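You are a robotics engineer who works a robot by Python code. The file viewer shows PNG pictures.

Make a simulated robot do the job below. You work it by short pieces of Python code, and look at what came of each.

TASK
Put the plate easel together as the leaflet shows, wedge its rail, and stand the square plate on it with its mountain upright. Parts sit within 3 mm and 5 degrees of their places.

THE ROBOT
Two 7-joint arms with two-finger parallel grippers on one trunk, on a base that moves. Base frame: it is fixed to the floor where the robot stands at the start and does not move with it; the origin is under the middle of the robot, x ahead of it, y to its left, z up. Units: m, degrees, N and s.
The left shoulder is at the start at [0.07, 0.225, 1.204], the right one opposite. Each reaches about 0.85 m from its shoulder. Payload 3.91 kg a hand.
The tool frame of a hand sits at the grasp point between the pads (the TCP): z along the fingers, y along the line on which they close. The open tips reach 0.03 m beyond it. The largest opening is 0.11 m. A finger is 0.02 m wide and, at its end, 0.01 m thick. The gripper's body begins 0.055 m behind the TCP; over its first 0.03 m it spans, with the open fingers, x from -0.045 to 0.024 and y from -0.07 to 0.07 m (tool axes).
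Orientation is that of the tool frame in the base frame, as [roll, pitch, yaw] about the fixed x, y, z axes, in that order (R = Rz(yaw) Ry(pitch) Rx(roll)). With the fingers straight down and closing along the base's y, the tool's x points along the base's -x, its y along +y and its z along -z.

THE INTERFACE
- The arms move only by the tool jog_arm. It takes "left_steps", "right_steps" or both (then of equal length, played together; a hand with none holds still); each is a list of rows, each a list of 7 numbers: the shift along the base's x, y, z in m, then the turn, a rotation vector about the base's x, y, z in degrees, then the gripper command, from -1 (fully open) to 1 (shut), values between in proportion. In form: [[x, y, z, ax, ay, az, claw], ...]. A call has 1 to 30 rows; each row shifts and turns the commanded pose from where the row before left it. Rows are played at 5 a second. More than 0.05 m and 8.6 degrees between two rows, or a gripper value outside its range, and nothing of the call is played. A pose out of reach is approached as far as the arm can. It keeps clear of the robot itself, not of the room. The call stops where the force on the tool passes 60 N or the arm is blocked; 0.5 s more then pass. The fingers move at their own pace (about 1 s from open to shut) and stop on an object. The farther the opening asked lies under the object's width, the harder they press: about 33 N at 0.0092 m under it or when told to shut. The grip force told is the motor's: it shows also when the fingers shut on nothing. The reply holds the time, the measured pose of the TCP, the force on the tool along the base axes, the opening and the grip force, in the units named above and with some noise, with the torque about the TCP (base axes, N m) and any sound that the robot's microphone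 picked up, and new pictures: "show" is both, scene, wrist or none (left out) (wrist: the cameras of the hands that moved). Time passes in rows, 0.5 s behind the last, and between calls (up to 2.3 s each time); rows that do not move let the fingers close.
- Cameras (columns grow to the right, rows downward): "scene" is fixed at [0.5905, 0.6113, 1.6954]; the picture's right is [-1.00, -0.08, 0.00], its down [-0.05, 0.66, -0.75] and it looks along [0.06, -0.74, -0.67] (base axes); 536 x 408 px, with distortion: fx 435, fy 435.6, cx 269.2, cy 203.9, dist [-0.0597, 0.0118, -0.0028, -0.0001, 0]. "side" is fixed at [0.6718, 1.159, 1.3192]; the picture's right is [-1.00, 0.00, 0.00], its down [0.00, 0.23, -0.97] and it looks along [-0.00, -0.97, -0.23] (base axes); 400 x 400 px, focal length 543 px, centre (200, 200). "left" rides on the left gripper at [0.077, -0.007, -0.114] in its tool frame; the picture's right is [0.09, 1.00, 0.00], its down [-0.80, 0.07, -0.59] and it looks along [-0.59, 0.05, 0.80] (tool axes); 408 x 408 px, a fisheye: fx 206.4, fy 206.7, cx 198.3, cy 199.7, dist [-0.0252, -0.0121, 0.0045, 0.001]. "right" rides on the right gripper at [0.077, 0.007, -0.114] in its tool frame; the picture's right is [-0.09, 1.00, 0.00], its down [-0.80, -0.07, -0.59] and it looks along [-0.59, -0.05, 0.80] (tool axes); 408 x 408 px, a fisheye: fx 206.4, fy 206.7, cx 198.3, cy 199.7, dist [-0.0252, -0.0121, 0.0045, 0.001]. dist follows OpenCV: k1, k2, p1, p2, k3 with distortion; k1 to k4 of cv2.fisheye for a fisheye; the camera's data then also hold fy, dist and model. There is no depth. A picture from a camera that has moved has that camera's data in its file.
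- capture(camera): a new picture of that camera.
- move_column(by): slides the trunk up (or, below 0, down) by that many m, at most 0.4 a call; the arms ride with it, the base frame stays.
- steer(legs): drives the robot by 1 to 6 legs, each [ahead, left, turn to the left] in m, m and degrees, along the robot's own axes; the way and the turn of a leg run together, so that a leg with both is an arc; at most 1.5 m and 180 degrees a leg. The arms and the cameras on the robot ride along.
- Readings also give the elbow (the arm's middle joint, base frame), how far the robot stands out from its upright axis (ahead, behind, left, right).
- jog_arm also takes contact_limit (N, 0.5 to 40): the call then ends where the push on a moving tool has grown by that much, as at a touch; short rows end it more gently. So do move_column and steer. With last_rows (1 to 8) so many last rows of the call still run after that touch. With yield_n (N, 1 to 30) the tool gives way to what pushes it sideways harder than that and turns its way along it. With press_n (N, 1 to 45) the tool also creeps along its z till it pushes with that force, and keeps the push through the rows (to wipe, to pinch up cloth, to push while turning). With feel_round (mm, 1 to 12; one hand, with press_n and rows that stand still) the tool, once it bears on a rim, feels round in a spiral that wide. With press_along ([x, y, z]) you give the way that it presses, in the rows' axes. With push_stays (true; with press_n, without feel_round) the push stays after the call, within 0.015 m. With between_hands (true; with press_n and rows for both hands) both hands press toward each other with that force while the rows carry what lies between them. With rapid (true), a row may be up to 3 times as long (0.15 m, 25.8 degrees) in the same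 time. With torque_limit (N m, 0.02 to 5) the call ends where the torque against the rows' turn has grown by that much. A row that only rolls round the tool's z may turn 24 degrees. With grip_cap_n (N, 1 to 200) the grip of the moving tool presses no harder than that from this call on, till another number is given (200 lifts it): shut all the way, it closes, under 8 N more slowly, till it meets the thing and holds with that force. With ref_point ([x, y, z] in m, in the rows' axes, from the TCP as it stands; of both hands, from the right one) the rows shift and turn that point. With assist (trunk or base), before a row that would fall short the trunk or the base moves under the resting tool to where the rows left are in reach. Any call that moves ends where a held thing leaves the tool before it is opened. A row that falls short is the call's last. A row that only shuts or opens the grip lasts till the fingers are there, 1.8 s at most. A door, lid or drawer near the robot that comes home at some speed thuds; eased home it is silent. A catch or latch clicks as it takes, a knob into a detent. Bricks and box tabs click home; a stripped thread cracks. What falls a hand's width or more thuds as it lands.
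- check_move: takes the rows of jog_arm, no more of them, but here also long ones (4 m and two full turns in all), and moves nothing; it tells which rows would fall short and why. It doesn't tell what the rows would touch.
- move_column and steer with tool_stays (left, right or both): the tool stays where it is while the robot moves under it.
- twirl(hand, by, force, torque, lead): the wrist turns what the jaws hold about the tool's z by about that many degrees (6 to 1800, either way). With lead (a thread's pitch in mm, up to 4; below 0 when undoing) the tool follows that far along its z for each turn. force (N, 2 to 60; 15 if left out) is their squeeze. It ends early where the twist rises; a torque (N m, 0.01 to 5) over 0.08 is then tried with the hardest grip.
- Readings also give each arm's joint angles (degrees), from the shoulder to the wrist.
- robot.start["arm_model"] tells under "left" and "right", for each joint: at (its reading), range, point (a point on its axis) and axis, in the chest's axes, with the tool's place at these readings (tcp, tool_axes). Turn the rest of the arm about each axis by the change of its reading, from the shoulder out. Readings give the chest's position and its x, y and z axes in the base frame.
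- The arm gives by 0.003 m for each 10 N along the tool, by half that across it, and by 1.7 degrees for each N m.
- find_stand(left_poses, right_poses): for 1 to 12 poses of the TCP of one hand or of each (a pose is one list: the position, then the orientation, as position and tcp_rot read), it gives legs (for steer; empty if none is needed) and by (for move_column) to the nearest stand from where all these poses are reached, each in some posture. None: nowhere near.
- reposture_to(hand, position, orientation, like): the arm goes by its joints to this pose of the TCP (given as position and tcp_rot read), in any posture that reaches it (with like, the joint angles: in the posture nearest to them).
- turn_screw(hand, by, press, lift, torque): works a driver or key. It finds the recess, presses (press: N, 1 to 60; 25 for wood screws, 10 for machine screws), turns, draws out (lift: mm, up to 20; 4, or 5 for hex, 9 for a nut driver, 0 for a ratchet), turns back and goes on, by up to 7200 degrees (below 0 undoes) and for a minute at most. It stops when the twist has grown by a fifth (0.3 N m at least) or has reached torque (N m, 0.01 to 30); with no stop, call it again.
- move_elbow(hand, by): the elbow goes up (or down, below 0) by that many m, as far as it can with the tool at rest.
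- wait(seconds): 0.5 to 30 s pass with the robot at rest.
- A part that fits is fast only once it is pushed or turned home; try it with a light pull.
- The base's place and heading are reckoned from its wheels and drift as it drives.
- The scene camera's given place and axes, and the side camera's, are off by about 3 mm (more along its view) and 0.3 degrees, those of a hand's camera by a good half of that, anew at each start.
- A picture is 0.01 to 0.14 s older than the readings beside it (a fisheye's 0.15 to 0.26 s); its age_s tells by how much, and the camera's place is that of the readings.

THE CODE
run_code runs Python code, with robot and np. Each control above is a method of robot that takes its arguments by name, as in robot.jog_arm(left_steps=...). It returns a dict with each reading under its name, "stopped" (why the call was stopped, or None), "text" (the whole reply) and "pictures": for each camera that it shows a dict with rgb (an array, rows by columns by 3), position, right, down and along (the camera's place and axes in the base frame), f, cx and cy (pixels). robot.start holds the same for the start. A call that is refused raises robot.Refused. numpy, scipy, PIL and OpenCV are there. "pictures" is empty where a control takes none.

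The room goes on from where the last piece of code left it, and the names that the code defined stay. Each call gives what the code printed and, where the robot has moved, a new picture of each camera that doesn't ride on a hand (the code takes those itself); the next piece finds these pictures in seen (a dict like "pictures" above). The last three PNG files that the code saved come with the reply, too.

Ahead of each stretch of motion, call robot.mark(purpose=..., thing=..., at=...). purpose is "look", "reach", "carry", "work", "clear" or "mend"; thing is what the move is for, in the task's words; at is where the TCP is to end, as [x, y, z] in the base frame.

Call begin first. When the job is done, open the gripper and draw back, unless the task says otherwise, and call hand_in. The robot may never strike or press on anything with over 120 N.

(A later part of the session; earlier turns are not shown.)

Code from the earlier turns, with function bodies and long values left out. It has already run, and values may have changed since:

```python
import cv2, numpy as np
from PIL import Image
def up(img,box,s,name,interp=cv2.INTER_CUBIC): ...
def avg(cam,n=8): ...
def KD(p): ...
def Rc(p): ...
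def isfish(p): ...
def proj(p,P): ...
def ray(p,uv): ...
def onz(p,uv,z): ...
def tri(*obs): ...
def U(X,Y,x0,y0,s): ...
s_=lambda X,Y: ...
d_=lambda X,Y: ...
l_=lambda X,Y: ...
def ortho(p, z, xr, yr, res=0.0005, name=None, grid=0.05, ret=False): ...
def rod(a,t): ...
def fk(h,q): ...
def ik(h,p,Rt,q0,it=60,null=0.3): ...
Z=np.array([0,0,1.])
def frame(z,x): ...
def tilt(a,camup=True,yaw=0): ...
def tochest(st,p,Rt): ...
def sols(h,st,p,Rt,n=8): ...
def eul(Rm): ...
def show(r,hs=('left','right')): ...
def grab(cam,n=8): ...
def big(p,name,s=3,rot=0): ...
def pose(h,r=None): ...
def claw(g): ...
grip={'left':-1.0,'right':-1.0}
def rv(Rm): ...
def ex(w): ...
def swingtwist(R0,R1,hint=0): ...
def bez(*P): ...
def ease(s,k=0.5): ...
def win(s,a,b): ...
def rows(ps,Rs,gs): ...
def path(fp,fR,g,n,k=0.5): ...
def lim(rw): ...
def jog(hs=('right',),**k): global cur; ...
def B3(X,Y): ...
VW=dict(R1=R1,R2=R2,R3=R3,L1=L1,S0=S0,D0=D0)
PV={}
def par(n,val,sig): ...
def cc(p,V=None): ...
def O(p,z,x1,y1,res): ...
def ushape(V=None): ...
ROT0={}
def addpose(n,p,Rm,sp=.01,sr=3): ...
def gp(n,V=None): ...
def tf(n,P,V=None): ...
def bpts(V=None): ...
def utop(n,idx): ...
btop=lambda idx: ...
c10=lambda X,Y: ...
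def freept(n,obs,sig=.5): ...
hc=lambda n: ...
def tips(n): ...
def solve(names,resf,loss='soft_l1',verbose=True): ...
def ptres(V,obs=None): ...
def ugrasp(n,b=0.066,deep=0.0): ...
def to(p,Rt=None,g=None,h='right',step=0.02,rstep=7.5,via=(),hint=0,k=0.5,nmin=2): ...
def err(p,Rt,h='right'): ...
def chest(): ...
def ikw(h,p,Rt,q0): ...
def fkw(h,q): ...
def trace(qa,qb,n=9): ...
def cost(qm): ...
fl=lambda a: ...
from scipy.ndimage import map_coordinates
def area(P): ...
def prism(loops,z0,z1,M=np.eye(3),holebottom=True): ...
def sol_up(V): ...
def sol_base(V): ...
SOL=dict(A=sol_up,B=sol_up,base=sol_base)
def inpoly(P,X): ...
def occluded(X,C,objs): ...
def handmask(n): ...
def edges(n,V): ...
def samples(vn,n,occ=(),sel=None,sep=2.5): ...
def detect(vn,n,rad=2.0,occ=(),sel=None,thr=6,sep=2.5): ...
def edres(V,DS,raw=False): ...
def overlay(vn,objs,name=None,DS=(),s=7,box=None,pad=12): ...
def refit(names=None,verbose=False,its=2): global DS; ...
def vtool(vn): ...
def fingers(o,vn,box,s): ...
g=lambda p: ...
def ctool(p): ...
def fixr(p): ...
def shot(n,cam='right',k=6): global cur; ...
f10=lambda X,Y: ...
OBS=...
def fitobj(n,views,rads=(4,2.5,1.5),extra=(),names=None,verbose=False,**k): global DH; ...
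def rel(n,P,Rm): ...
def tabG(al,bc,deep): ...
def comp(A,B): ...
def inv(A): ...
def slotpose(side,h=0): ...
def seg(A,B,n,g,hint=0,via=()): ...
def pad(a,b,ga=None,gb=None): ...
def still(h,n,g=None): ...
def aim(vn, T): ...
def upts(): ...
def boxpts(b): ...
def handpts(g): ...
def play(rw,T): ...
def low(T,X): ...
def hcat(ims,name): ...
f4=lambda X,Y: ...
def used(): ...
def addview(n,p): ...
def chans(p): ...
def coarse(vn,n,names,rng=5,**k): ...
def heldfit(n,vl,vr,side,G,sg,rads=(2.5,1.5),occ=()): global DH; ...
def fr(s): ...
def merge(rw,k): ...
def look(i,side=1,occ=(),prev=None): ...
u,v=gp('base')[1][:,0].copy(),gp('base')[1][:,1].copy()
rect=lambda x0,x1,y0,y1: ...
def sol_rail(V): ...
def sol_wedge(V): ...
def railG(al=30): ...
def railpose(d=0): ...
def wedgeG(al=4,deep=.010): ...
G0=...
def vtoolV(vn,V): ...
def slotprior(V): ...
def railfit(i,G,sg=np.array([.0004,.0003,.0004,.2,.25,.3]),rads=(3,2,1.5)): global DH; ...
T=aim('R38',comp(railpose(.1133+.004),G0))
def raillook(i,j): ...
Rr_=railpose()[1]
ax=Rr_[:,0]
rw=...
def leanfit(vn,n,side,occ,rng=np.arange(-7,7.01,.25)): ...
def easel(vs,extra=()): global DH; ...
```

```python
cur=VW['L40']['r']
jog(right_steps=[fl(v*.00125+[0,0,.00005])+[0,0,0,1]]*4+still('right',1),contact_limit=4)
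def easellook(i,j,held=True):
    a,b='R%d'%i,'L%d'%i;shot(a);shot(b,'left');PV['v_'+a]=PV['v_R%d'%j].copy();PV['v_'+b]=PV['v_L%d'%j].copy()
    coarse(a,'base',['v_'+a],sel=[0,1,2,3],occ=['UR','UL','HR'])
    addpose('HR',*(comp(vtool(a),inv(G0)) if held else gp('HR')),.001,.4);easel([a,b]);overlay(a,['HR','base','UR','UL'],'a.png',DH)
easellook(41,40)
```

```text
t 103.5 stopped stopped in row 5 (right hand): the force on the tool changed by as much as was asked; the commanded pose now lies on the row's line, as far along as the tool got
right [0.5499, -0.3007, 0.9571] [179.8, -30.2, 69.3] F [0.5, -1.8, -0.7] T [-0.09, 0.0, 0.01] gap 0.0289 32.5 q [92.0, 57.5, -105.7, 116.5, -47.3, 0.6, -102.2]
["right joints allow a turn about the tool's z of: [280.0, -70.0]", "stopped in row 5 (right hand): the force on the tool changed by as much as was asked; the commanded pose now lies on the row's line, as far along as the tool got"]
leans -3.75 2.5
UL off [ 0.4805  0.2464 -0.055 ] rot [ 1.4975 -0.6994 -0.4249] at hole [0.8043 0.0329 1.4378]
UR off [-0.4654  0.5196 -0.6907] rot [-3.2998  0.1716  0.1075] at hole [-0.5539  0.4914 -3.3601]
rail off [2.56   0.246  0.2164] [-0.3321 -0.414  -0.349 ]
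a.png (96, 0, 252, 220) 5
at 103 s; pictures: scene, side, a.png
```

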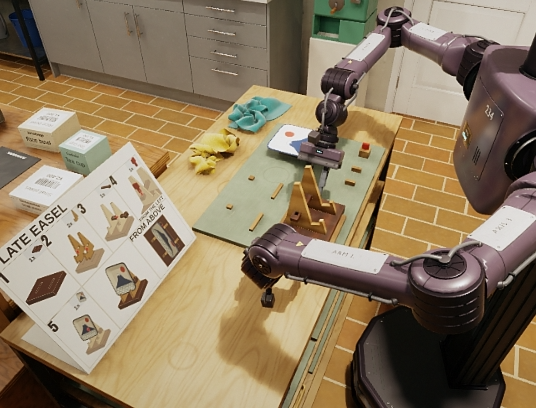

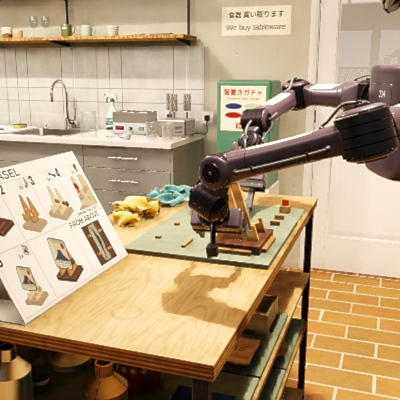

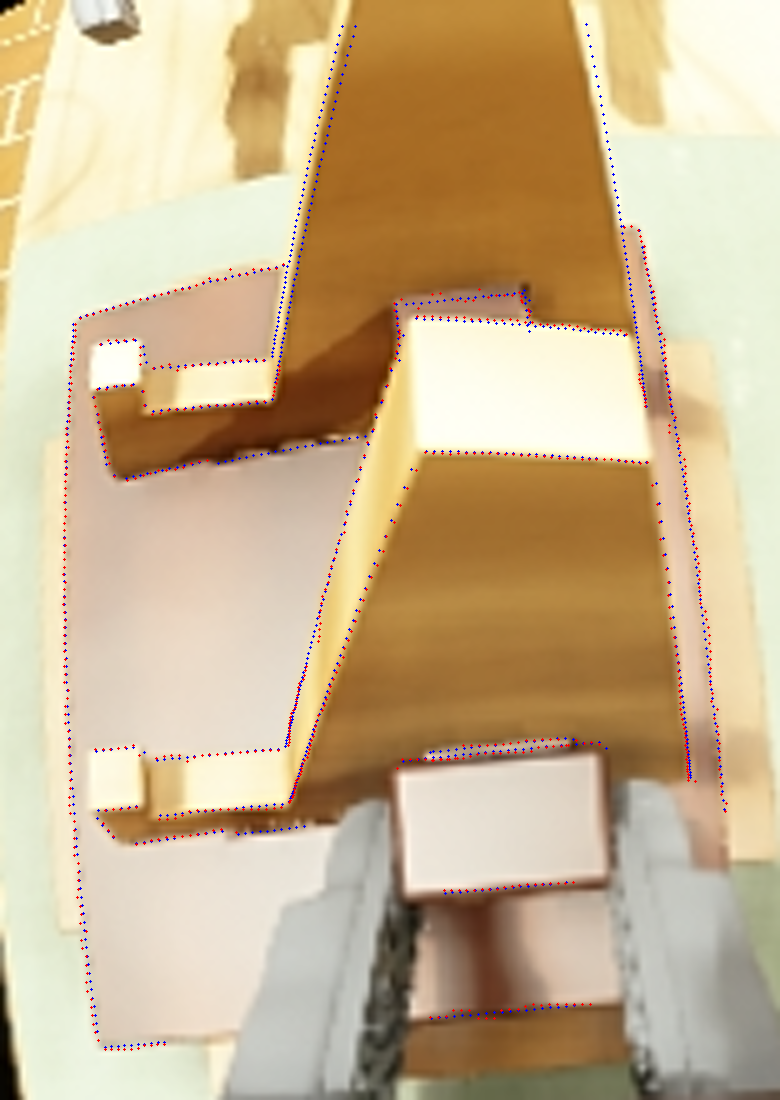

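```python
cur=VW['L41']['r']
jog(right_steps=[fl(-v*.001)+[0,0,0,1]]*3+still('right',1));easellook(42,41)
```

```text
t 104.9 stopped None
right [0.5479, -0.3035, 0.9571] [179.8, -30.2, 69.3] F [0.2, 0.3, -1.2] T [-0.02, 0.04, -0.02] gap 0.0289 33.3 q [92.1, 58.2, -105.8, 116.7, -47.3, 0.8, -102.7]
["right joints allow a turn about the tool's z of: [280.0, -70.0]"]
leans -1.25 3.25
UL off [0.4967 0.6282 0.3172] rot [ 2.02    0.0719 -0.0715] at hole [0.5538 0.5683 1.8701]
UR off [-0.5932  0.4289 -0.0658] rot [-1.0216 -0.056   0.3224] at hole [-0.8464  0.5675 -0.8441]
rail off [0.0759 0.2321 1.8373] [-0.2572  0.0173 -0.2045]
a.png (96, 0, 252, 218) 5
at 105 s; pictures: scene, side, a.png
```

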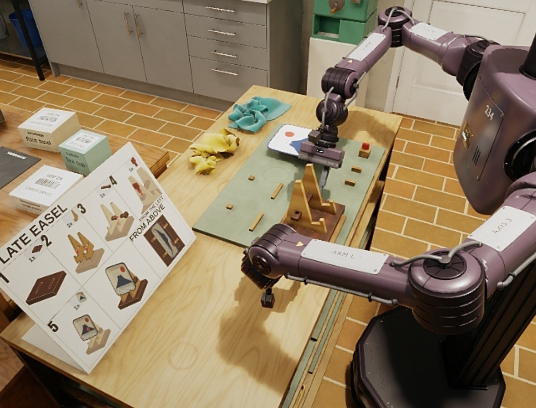

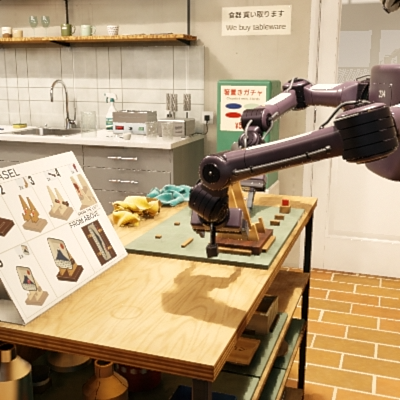

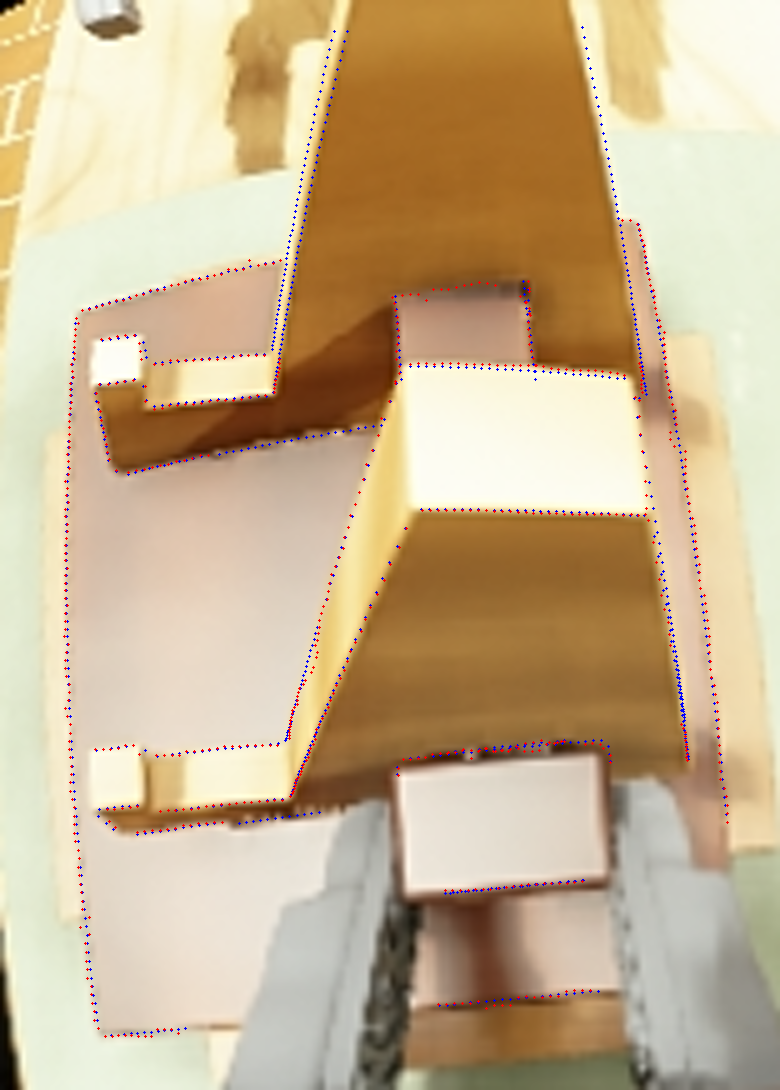

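```python
cur=VW['L42']['r'];P=pose('right');print(cur['right_joint angles'],cur['right_elbow'])
wh=tf('HR',[.0945,0,.006])[0];wh[2]=.95
for al in(0,2,4):
  WG=wedgeG(al);Wp=comp(gp('wedge'),WG);Wi=comp((wh+[0,0,.02],np.c_[u,v,Z]),WG);Wa=(Wi[0]+[0,0,.03],Wi[1]);Wl=(Wp[0]+[0,0,.035],Wp[1])
  Rr=seg(P,Wl,8,0,via=[[.47,-.48,1.0]])+seg(Wl,Wp,2,0)+seg(Wp,Wl,2,0)+seg(Wl,Wa,15,0,via=[Wl[0]+[0,0,.06]+.1*v,Wa[0]-.12*u+.04*v+[0,0,.01]])+seg(Wa,Wi,3,0)
  print(al,robot.check_move(right_steps=Rr)['text'])
  for dz in(-.1,0,.06,.12):
      print('   ',dz,[(q.round(0),round(e,3)) for q,e,_ in[ikw('right',X[0]-[0,0,dz],X[1],q_) for X,q_ in((Wl,[90,110,-105,130,-80,0,-135]),(Wa,[110,10,-115,85,-68,20,-85]))]])
```

```text
[92.1, 58.2, -105.8, 116.7, -47.3, 0.8, -102.7] [0.3329, -0.6564, 1.2538]
0 right hand would fall short: row 21, 22, 23, 24, 25, 26, 30 (row 21: joint 1, 2 at its end (1 is at the shoulder); short by 0.036 m and 0.0 degrees; another posture of the arm reaches the last pose; with assist the robot looks for a place from which the rows are in reach)
    -0.1 [(array([  19.,  127.,  -17.,  138.,  -65.,   26., -116.]), np.float64(0.0)), (array([ 128.,    4., -119.,   83.,  -69.,   41.,  -83.]), np.float64(0.0))]
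    0 [(array([  10.,  110.,  -25.,  135.,  -66.,    4., -119.]), np.float64(0.0)), (array([ 114.,    6., -117.,   84.,  -68.,   26.,  -83.]), np.float64(0.0))]
    0.06 [(array([  49.,   95.,  -69.,  129.,  -73.,  -10., -125.]), np.float64(0.0)), (array([ 104.,    6., -116.,   81.,  -68.,   17.,  -85.]), np.float64(0.0))]
    0.12 [(array([  55.,   90.,  -85.,  122.,  -63.,  -16., -130.]), np.float64(0.0)), (array([  94.,    5., -114.,   76.,  -68.,    9.,  -89.]), np.float64(0.0))]
2 right hand would fall short: row 7, 8 (row 7: joint 5 at its end (1 is at the shoulder); short by 0.019 m and 2.0 degrees; another posture of the arm reaches the last pose; with assist the robot looks for a place from which the rows are in reach)
    -0.1 [(array([  15.,  128.,  -14.,  138.,  -66.,   26., -114.]), np.float64(0.0)), (array([ 129.,    1., -121.,   81.,  -69.,   43.,  -84.]), np.float64(0.0))]
    0 [(array([   1.,  115.,  -18.,  135.,  -62.,    5., -116.]), np.float64(0.0)), (array([ 114.,    3., -118.,   82.,  -69.,   28.,  -83.]), np.float64(0.0))]
    0.06 [(array([  53.,   93.,  -72.,  129.,  -76.,  -11., -123.]), np.float64(0.0)), (array([ 105.,    3., -117.,   79.,  -69.,   19.,  -85.]), np.float64(0.0))]
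    0.12 [(array([  56.,   88.,  -87.,  122.,  -66.,  -18., -127.]), np.float64(0.0)), (array([  94.,    3., -115.,   73.,  -69.,   11.,  -89.]), np.float64(0.0))]
4 right hand would fall short: row 7, 8 (row 7: joint 3, 5 at its end (1 is at the shoulder); short by 0.015 m and 2.0 degrees; another posture of the arm reaches the last pose; with assist the robot looks for a place from which the rows are in reach)
    -0.1 [(array([  12.,  128.,  -11.,  138.,  -67.,   25., -113.]), np.float64(0.0)), (array([ 129.,   -1., -123.,   79.,  -70.,   45.,  -85.]), np.float64(0.0))]
    0 [(array([  -6.,  118.,  -13.,  136.,  -61.,    5., -113.]), np.float64(0.0)), (array([ 115.,    1., -120.,   80.,  -69.,   30.,  -84.]), np.float64(0.0))]
    0.06 [(array([  58.,   90.,  -76.,  129.,  -79.,  -13., -121.]), np.float64(0.0)), (array([ 105.,    1., -119.,   77.,  -70.,   21.,  -85.]), np.float64(0.0))]
    0.12 [(array([  59.,   86.,  -88.,  122.,  -68.,  -19., -125.]), np.float64(0.0)), (array([  95.,    0., -117.,   71.,  -70.,   13.,  -89.]), np.float64(0.0))]
at 105 s; pictures: scene, side
```

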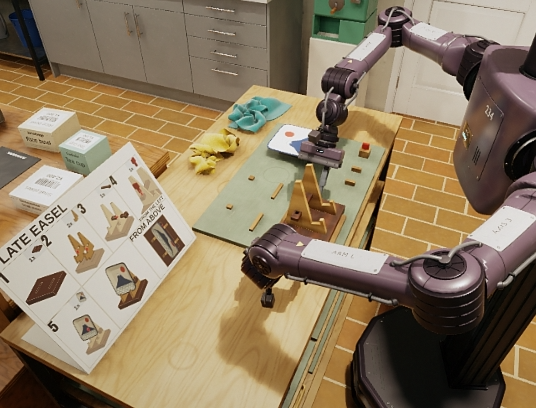

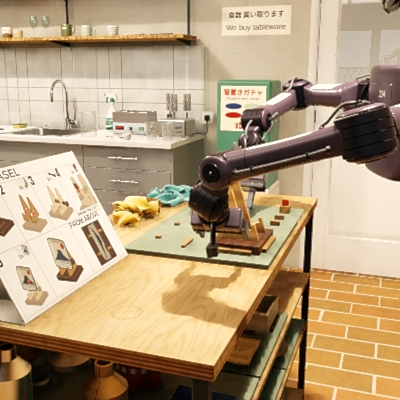

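```python
def orthoUV(vn,z,ur,vr,res):
    p=cc(vn);us=np.arange(ur[1],ur[0],-res);vs=np.arange(vr[1],vr[0],-res);A,B_=np.meshgrid(us,vs,indexing='ij')
    uv=proj(p,A.reshape(-1,1)*u+B_.reshape(-1,1)*v+z*Z).astype(np.float32);o=cv2.remap(p['rgb'],uv[:,0].reshape(A.shape),uv[:,1].reshape(A.shape),cv2.INTER_CUBIC);g=o.copy()
    for x in np.arange(np.ceil(ur[0]/.02)*.02,ur[1],.02): r_=int(round((ur[1]-x)/res));cv2.line(g,(0,r_),(o.shape[1],r_),(255,0,0),1);cv2.putText(o,'%.2f'%x,(2,r_-2),0,.4,(255,0,0),1)
    for y in np.arange(np.ceil(vr[0]/.02)*.02,vr[1],.02): c=int(round((vr[1]-y)/res));cv2.line(g,(c,0),(c,o.shape[0]),(255,0,0),1);cv2.putText(o,'%.2f'%y,(c+2,12),0,.35,(255,0,0),1)
    return cv2.addWeighted(o,.75,g,.25,0)
hcat([orthoUV(n,.906,(.67,.87),(-.48,-.28),.0004) for n in('R2','R1','S0')],'a.png')
hcat([orthoUV(n,.906,(.67,.87),(-.48,-.28),.0004) for n in('R26','L1','L25')],'b.png')
a=np.rot90(up(VW['L42']['rgb'],(215,160,275,195),20,'c.png'),2);b=up(VW['D0']['rgb'],(186,188,252,222),18,'c.png');Image.fromarray(np.vstack([a[:,:1188],b])).save('c.png')
```

```text
at 105 s; pictures: a.png, b.png, c.png
```

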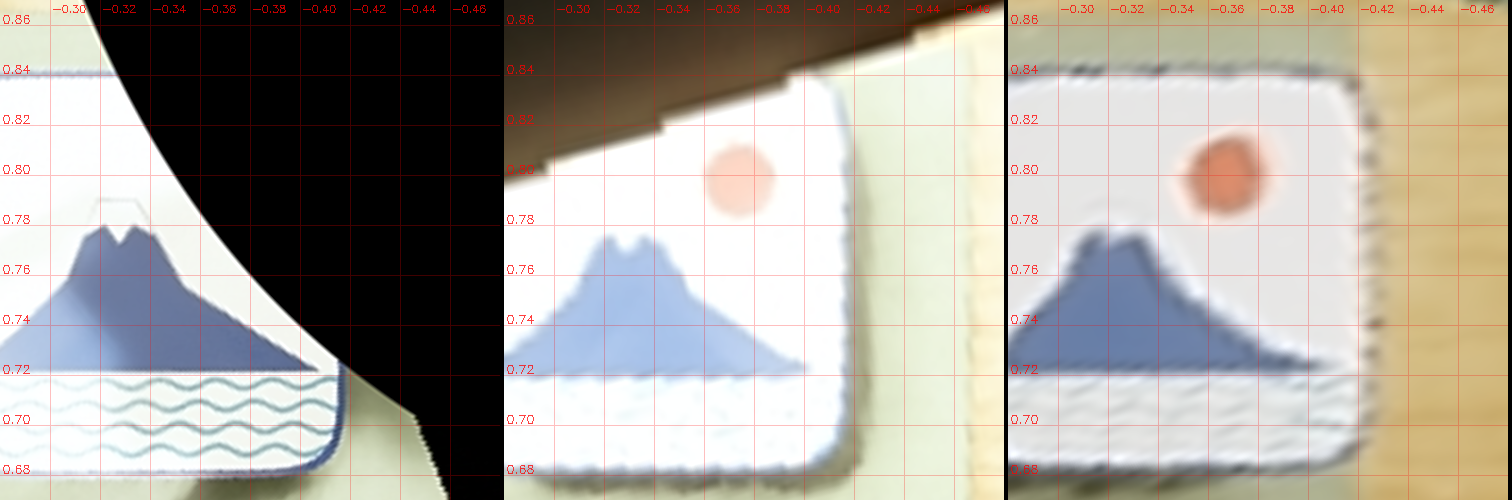

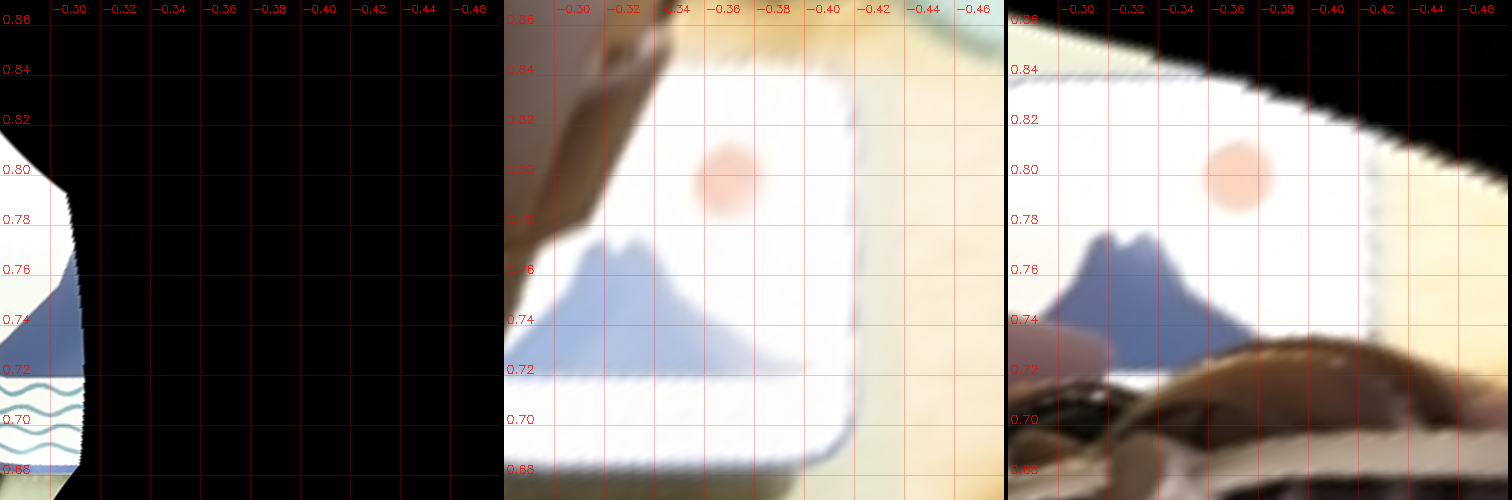

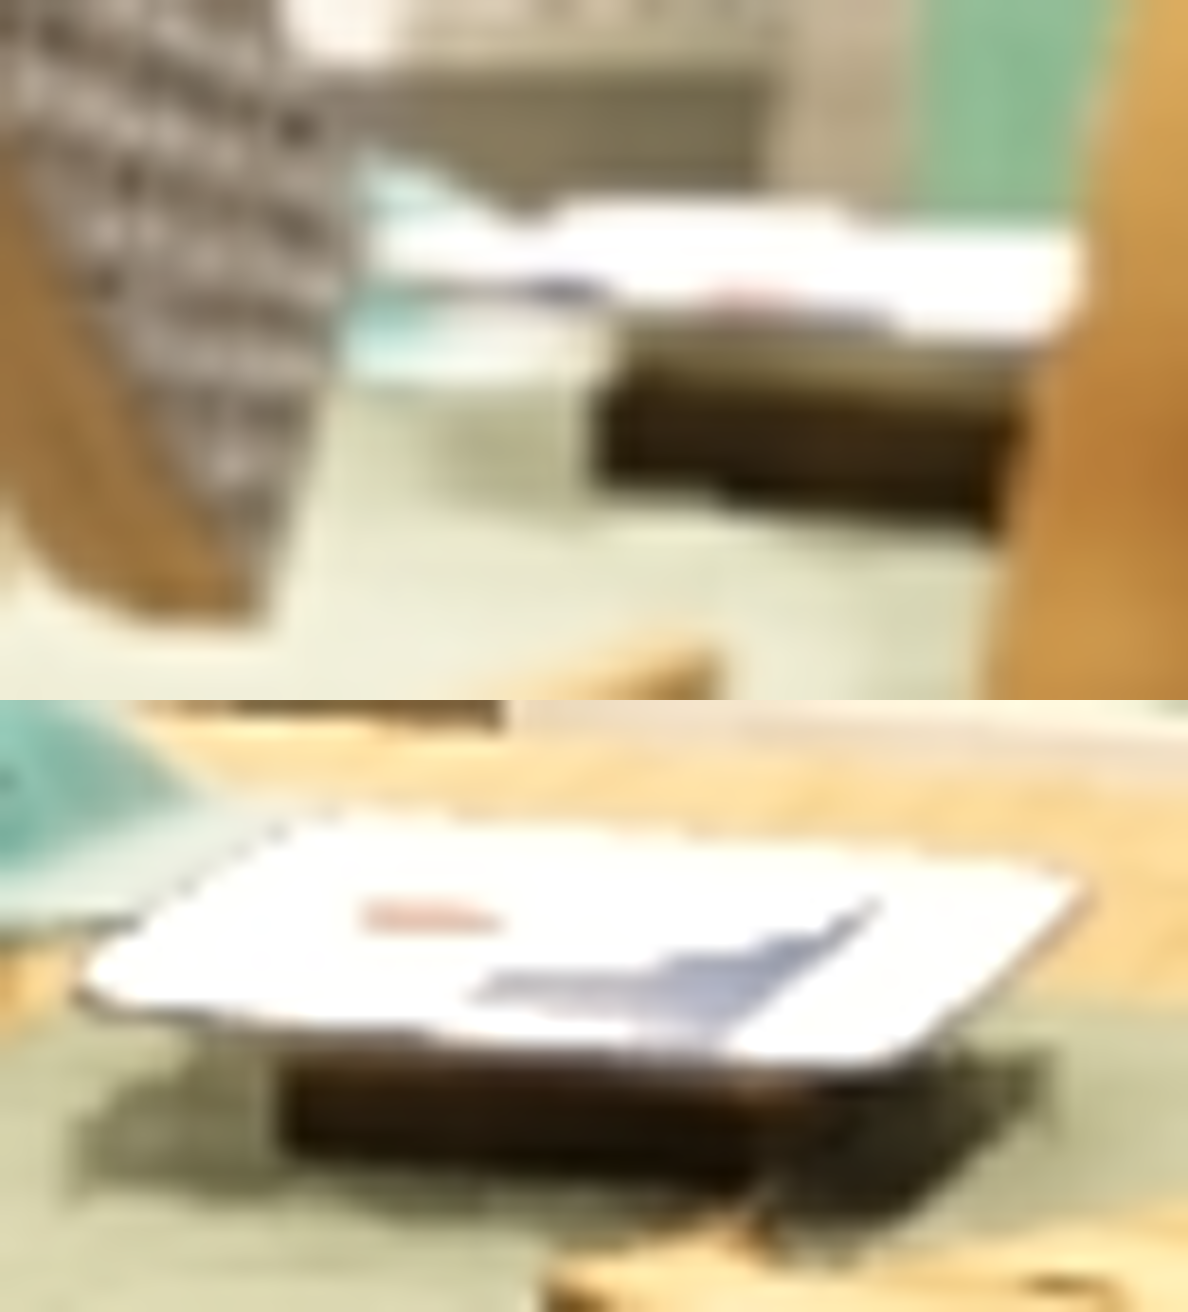

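```python
P=pose('right');Pb=P[0]-.11*v-.035*u+[0,0,.03]
robot.mark(purpose='clear',thing='the rail',at=fl(Pb))
grip['right']=claw(.042);rw=still('right',3)+to(Pb,tilt(18),via=[P[0]-.04*v+[0,0,.015]],step=.03,k=.7)
print(robot.check_move(right_steps=rw)['text']);jog(right_steps=rw)
WG=wedgeG(3);Wp=comp(gp('wedge'),WG)
robot.mark(purpose='reach',thing='the wedge',at=fl(Wp[0]))
cur=robot.move_column(by=.10,tool_stays='both');show(cur);print(cur['chest position'])
shot('R43');shot('L43','left');big(VW['R43'],'a.png')
P=pose('right')
for al in(0,3,5):
  WG=wedgeG(al);Wp=comp(gp('wedge'),WG);Wi=comp((wh+[0,0,.02],np.c_[u,v,Z]),WG);Wa=(Wi[0]+[0,0,.03],Wi[1]);Wl=(Wp[0]+[0,0,.03],Wp[1])
  Rr=seg(P,Wl,8,0)+seg(Wl,Wp,2,0)+seg(Wp,Wl,2,0)+seg(Wl,Wa,15,0,via=[Wl[0]+[0,0,.06]+.1*v,Wa[0]-.12*u+.04*v+[0,0,.01]])+seg(Wa,Wi,3,0)
  print(al,robot.check_move(right_steps=Rr)['text'])
```

```text
every row is in reach
t 107.8 stopped None
right [0.478, -0.3951, 0.9869] [179.9, -18.0, 70.1] F [0.3, 0.4, -0.2] T [-0.01, -0.02, 0.02] gap 0.0419 0.0 q [100.3, 73.1, -104.4, 129.2, -67.0, 3.7, -103.9]
["right joints allow a turn about the tool's z of: [270.0, -70.0]"]
t 109.8 stopped None
left [0.6114, -0.0625, 0.957] [-179.8, 54.9, 76.5] F [0.5, -1.0, 0.7] T [0.0, 0.0, 0.03] gap 0.0939 0.1 q [74.0, 37.7, -106.6, 65.4, -40.2, 51.1, 25.3]
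right [0.4765, -0.3953, 0.9856] [180.0, -18.0, 70.1] F [-0.3, -0.3, 0.9] T [0.0, -0.05, -0.01] gap 0.0419 0.1 q [89.6, 69.1, -114.3, 121.8, -51.6, -6.5, -112.6]
[0.0957, -0.1864, 1.3523]
0 every row is in reach
3 every row is in reach
5 every row is in reach
at 110 s; pictures: scene, side, a.png
```

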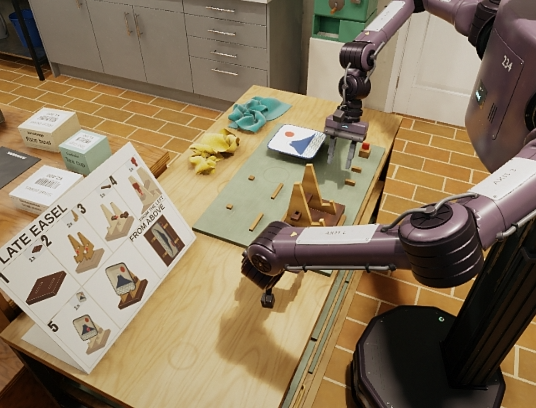

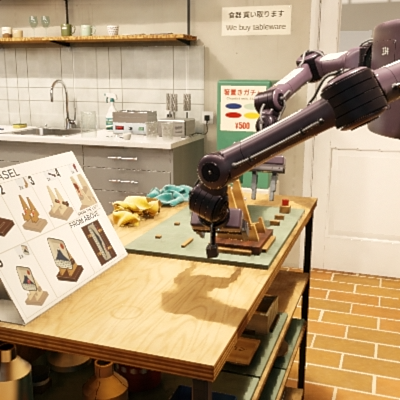

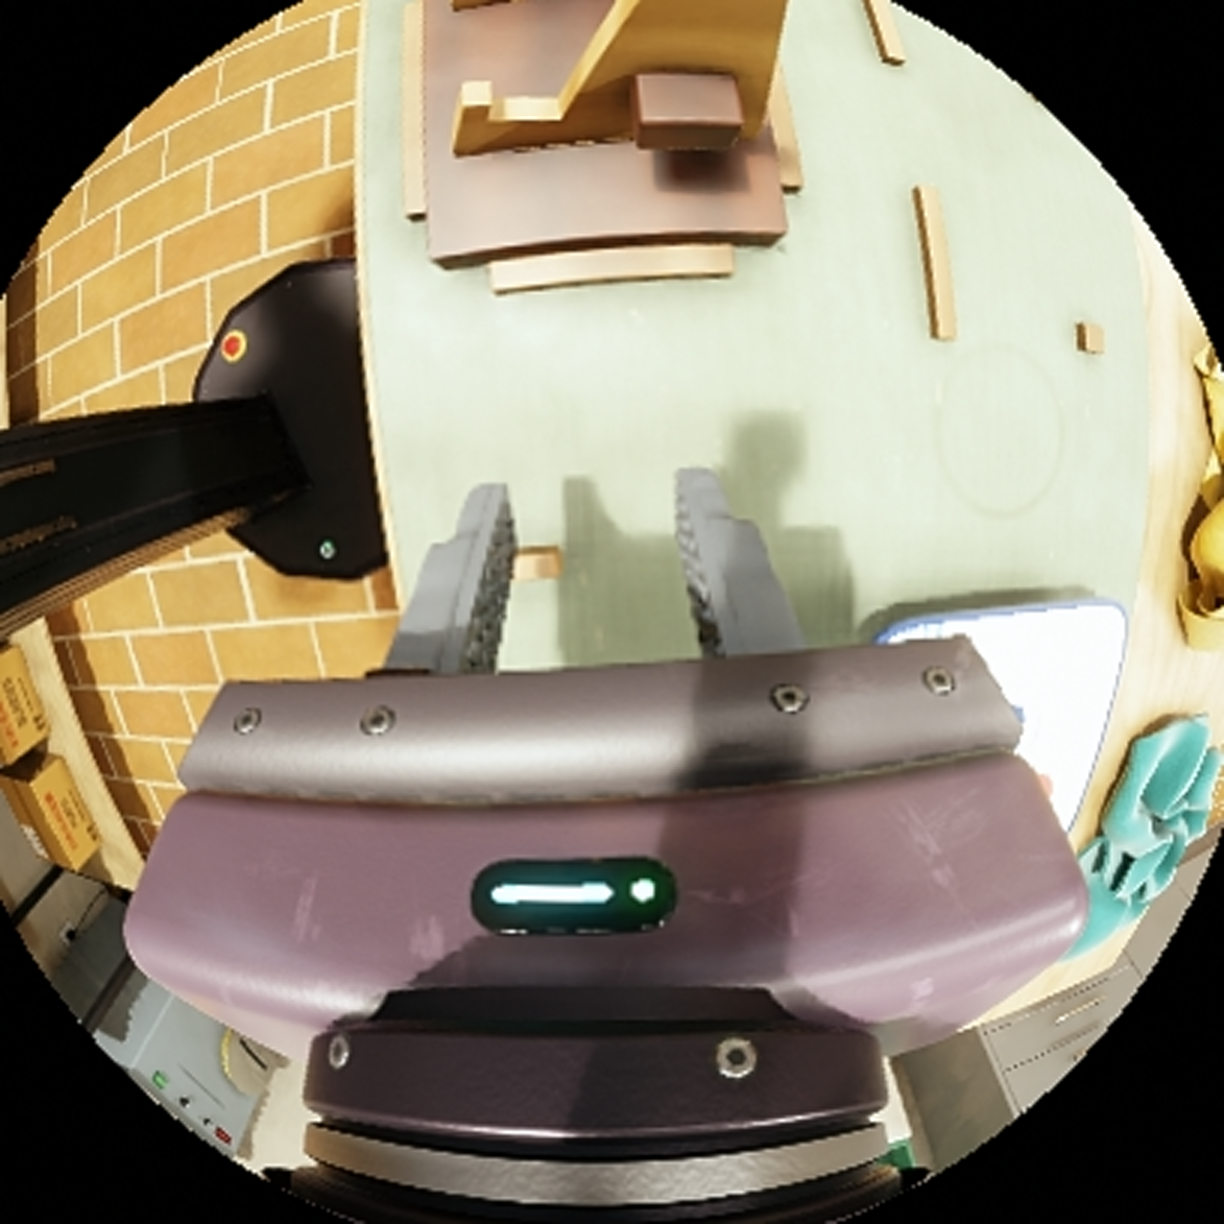

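```python
cur=VW['L43']['r'];WG=wedgeG(5);Wp=comp(gp('wedge'),WG)
rw=to(Wp[0]+[0,0,.02],Wp[1],claw(.038),via=[Wp[0]+[0,0,.04]+.02*v],step=.03,k=1)+still('right',1,claw(.038));print(robot.check_move(right_steps=rw)['text'])
jog(right_steps=rw);shot('R44')
hcat([up(VW['R44']['rgb'],(160,150,240,225),10,'a.png'),overlay('R44',['wedge'],None,box=(160,150,240,225),s=10)],'a.png')
```

```text
every row is in reach
t 113.1 stopped None
right [0.3881, -0.5525, 0.9559] [-179.9, 4.6, 68.8] F [0.5, 0.0, -0.3] T [0.01, -0.02, 0.0] gap 0.0388 0.2 q [86.6, 85.9, -115.9, 123.5, -68.9, -18.6, -123.3]
["right joints allow a turn about the tool's z of: [290.0, -50.0]"]
at 113 s; pictures: scene, side, a.png
```

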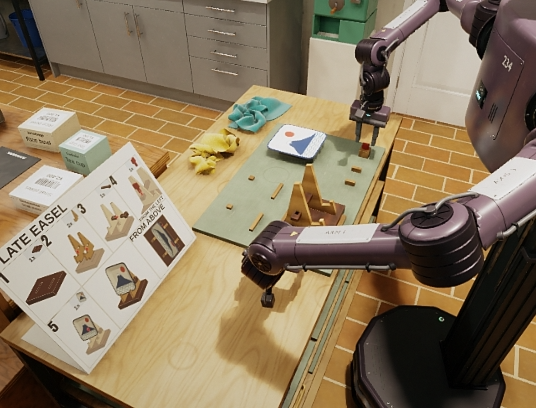

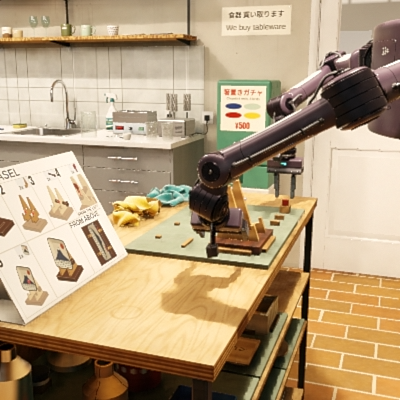

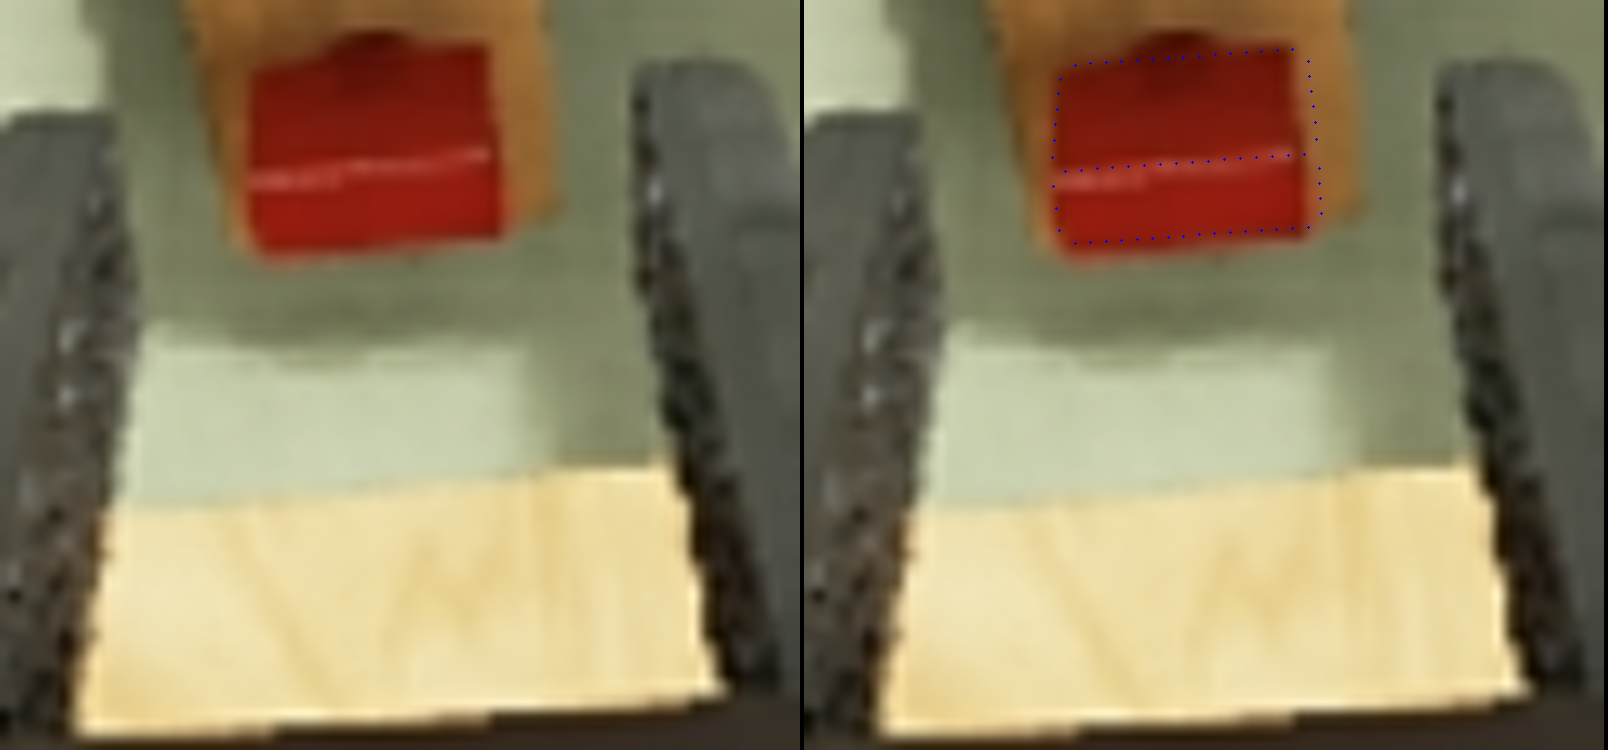

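```python
def sol_wedge(V):
    a,b,h,sa,sb,sh=V['wd'];Mx=np.c_[[1,0,0],[0,0,1],[0,-1,0]].astype(float);p1=prism([rect(-a,a,-h,0)],-b,b,Mx);p2=prism([rect(-a,a,-b,b)],-h,0)
    return [(p1[0][[1,3,5,7]],p1[1]),p2]
SOL['wedge']=sol_wedge;SOL['HW']=sol_wedge
w10=lambda X,Y:U(X,Y,160,150,10)
wc=lambda n,S_:(lambda V:tf(n,np.array(S_)*V['wd'][:3],V))
OBS.append(('R44',wc('wedge',[[-1,-1,0],[1,-1,0],[-1,1,0],[1,1,0],[-1,1,-1],[1,1,-1]]),[w10(256,259),w10(504,238),w10(246,185),w10(499,152),w10(250,68),w10(488,42)],.4))
refit(used(),False,2);print(PV['wedge'],PV['wd'],PV['v_R44'])
WG=wedgeG(5,.0105);WG=(WG[0]+[0,-.0005,0],WG[1]);Wt=(gp('wedge')[0],rod(Z,PV['wedge'][5])@ROT0['wedge']);T=aim('R44',comp(Wt,WG))
jog(right_steps=to(*T,claw(.032),step=.009,k=1)+still('right',1,claw(.032)));shot('R45');PV['v_R45']=PV['v_R44'].copy()
coarse('R45','wedge',['v_R45'],rng=3);fitobj('wedge',['R45'],rads=(2,1.5),names=['v_R45'])
G1=comp(inv(Wt),vtool('R45'));print('off',(G1[0]-WG[0])*1e3,rv(G1[1]@WG[1].T))
hcat([up(VW['R45']['rgb'],(160,130,240,205),10,'a.png'),overlay('R45',['wedge'],None,DH,box=(160,130,240,205),s=10)],'a.png')
```

```text
[ 0.3839 -0.5602  0.9185 -0.5211  0.7763 -0.1567] [0.0108 0.0044 0.0191 0.0035 0.004  0.022 ] [ 0.0005 -0.0006 -0.0003 -0.0451 -0.0462 -0.0074]
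t 114.4 stopped None
right [0.3848, -0.5514, 0.9362] [-179.9, 5.4, 69.9] F [0.1, -0.3, 0.6] T [0.01, -0.02, 0.0] gap 0.0319 0.0 q [83.8, 83.5, -117.4, 121.4, -65.3, -20.6, -124.8]
["right joints allow a turn about the tool's z of: [290.0, -40.0]"]
[('R45', 'wedge', 76, np.float64(0.33))]
off [-0.0029  0.6153  0.4948] [-0.3884  0.0188 -0.2843]
at 114 s; pictures: scene, side, a.png
```

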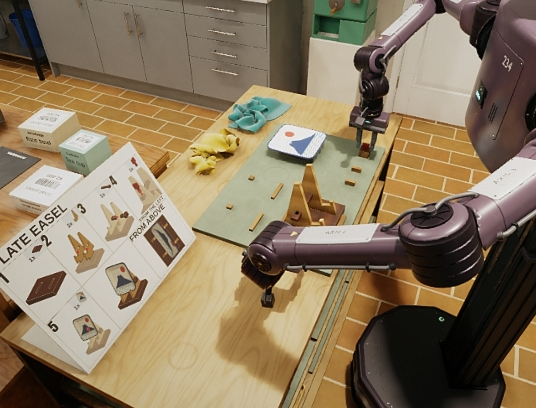

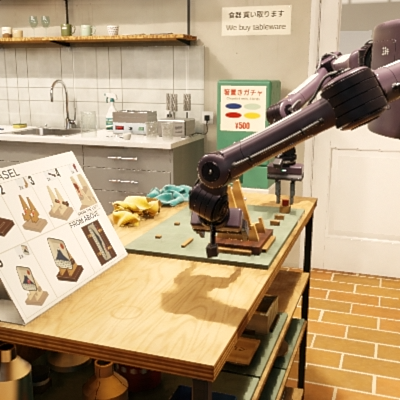

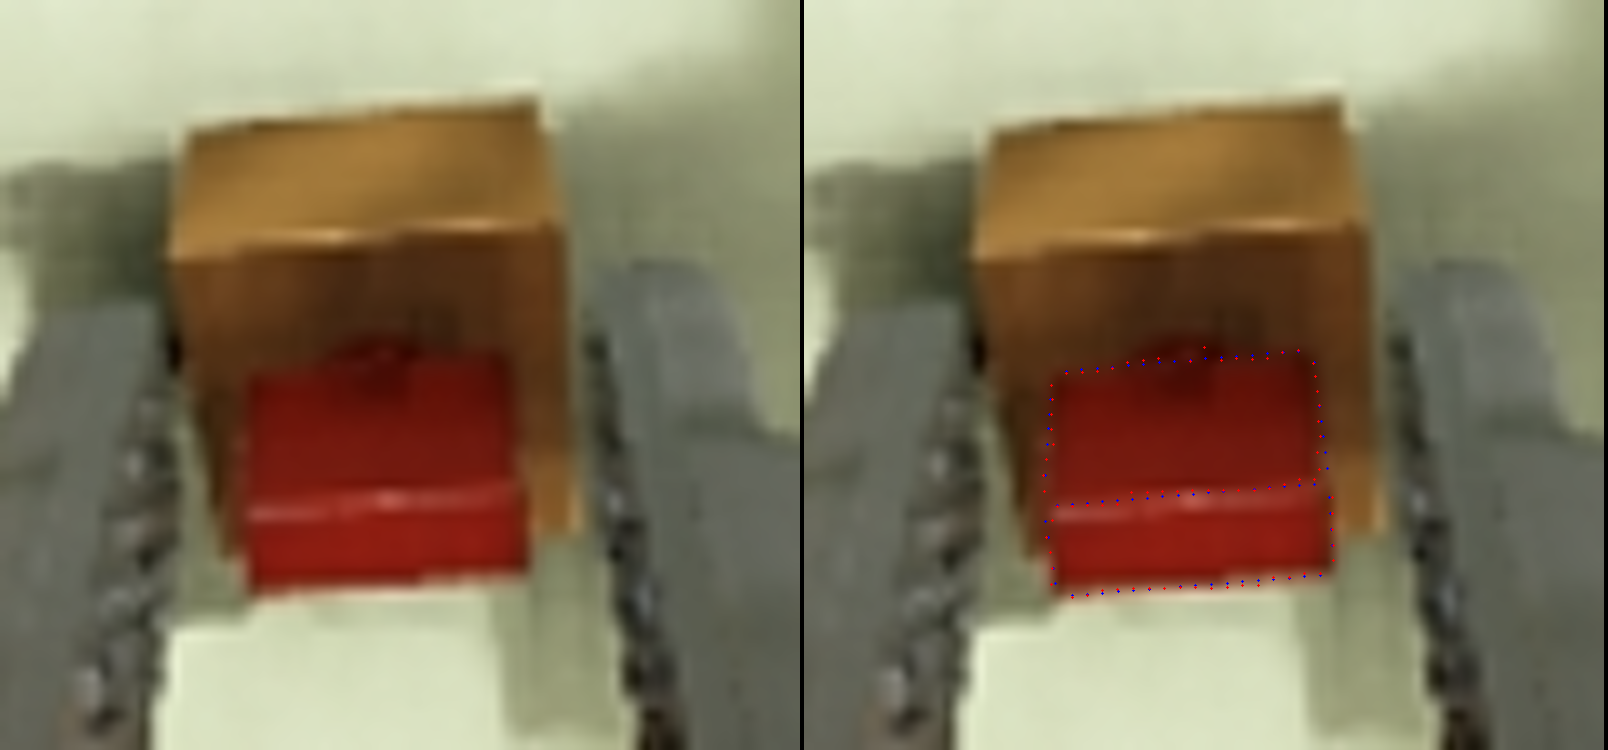

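```python
jog(right_steps=[fl(-.0005*v+[0,0,-.0008])+[0,0,0,claw(.026)],[0]*6+[1]]);shot('R46')
if .018<cur['right_finger_gap']<.024:
    robot.mark(purpose='carry',thing='the wedge',at=fl(wh+[0,0,.04]+.009*v))
    jog(right_steps=[[0,0,z,0,0,0,1] for z in(.003,.005,.006,.008,.008,.005)]);shot('R47');shot('S47','scene');shot('D47','side')
    hcat([up(VW[n]['rgb'],(160,130,240,205),10,'a.png') for n in('R46','R47')],'a.png')
    hcat([up(VW['S47']['rgb'],(348,118,392,166),16,'b.png'),up(VW['D47']['rgb'],(266,174,306,222),16,'b.png')],'b.png')
```

```text
t 115.5 stopped None
right [0.3857, -0.5538, 0.9354] [-179.8, 5.4, 69.9] F [-0.3, -0.2, 0.1] T [0.0, 0.04, -0.03] gap 0.0206 33.7 q [83.7, 83.4, -117.4, 121.2, -65.3, -20.4, -124.9]
["right joints allow a turn about the tool's z of: [290.0, -40.0]"]
t 117.2 stopped None
right [0.3865, -0.5529, 0.9711] [-179.8, 5.4, 69.9] F [-0.3, 0.1, 0.1] T [0.03, -0.02, -0.01] gap 0.0206 33.2 q [87.0, 86.6, -113.4, 125.2, -72.7, -18.0, -122.8]
["right joints allow a turn about the tool's z of: [290.0, -50.0]"]
at 117 s; pictures: scene, side, a.png, b.png
```

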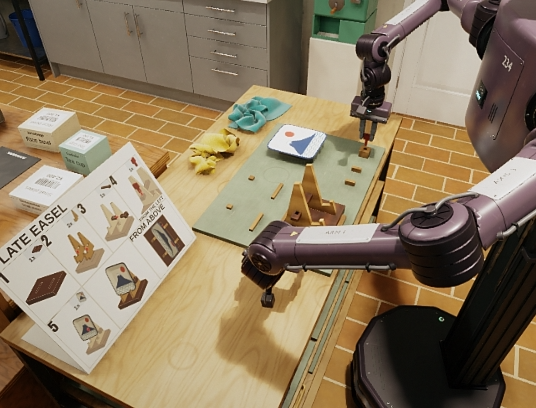

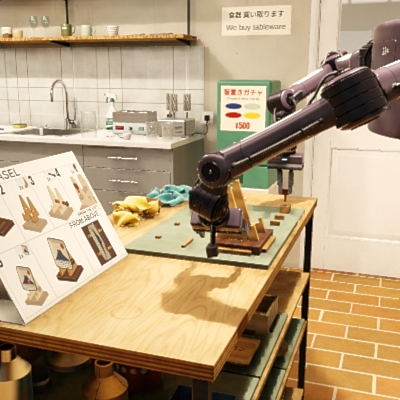

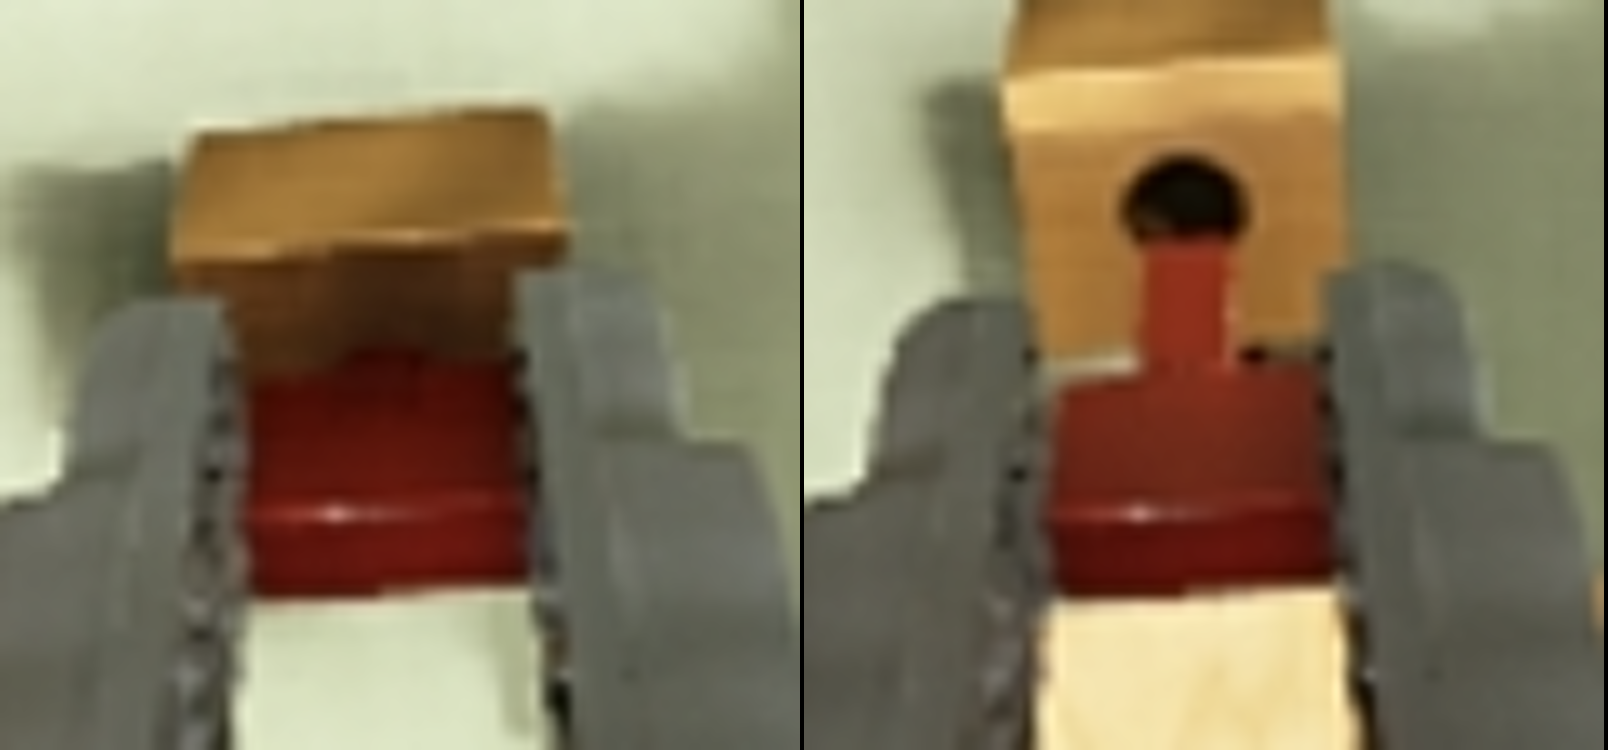

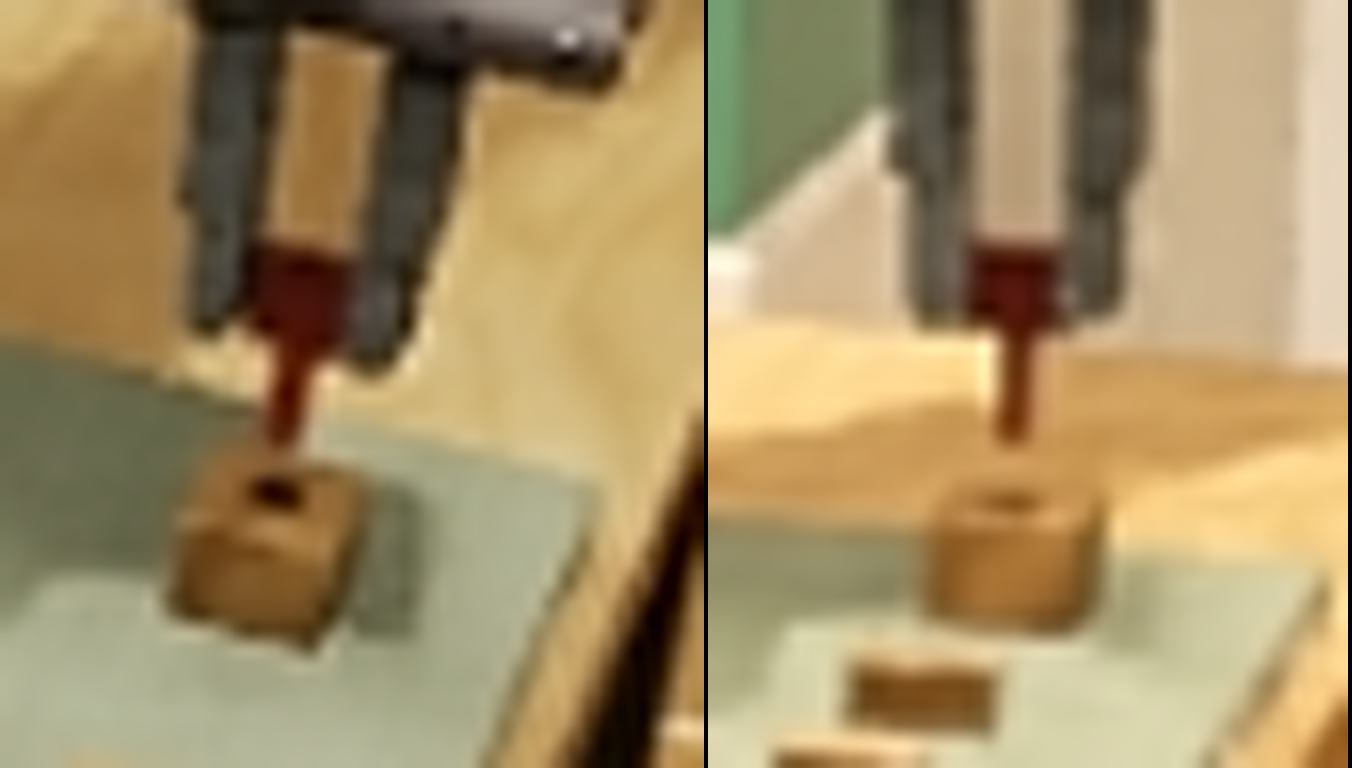

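```python
import inspect
big(VW['R47'],'a.png',3)
shot('L47','left');big(VW['L47'],'b.png',3)
big(VW['S47'],'c.png',2)
```

```text
at 117 s; pictures: a.png, b.png, c.png
```

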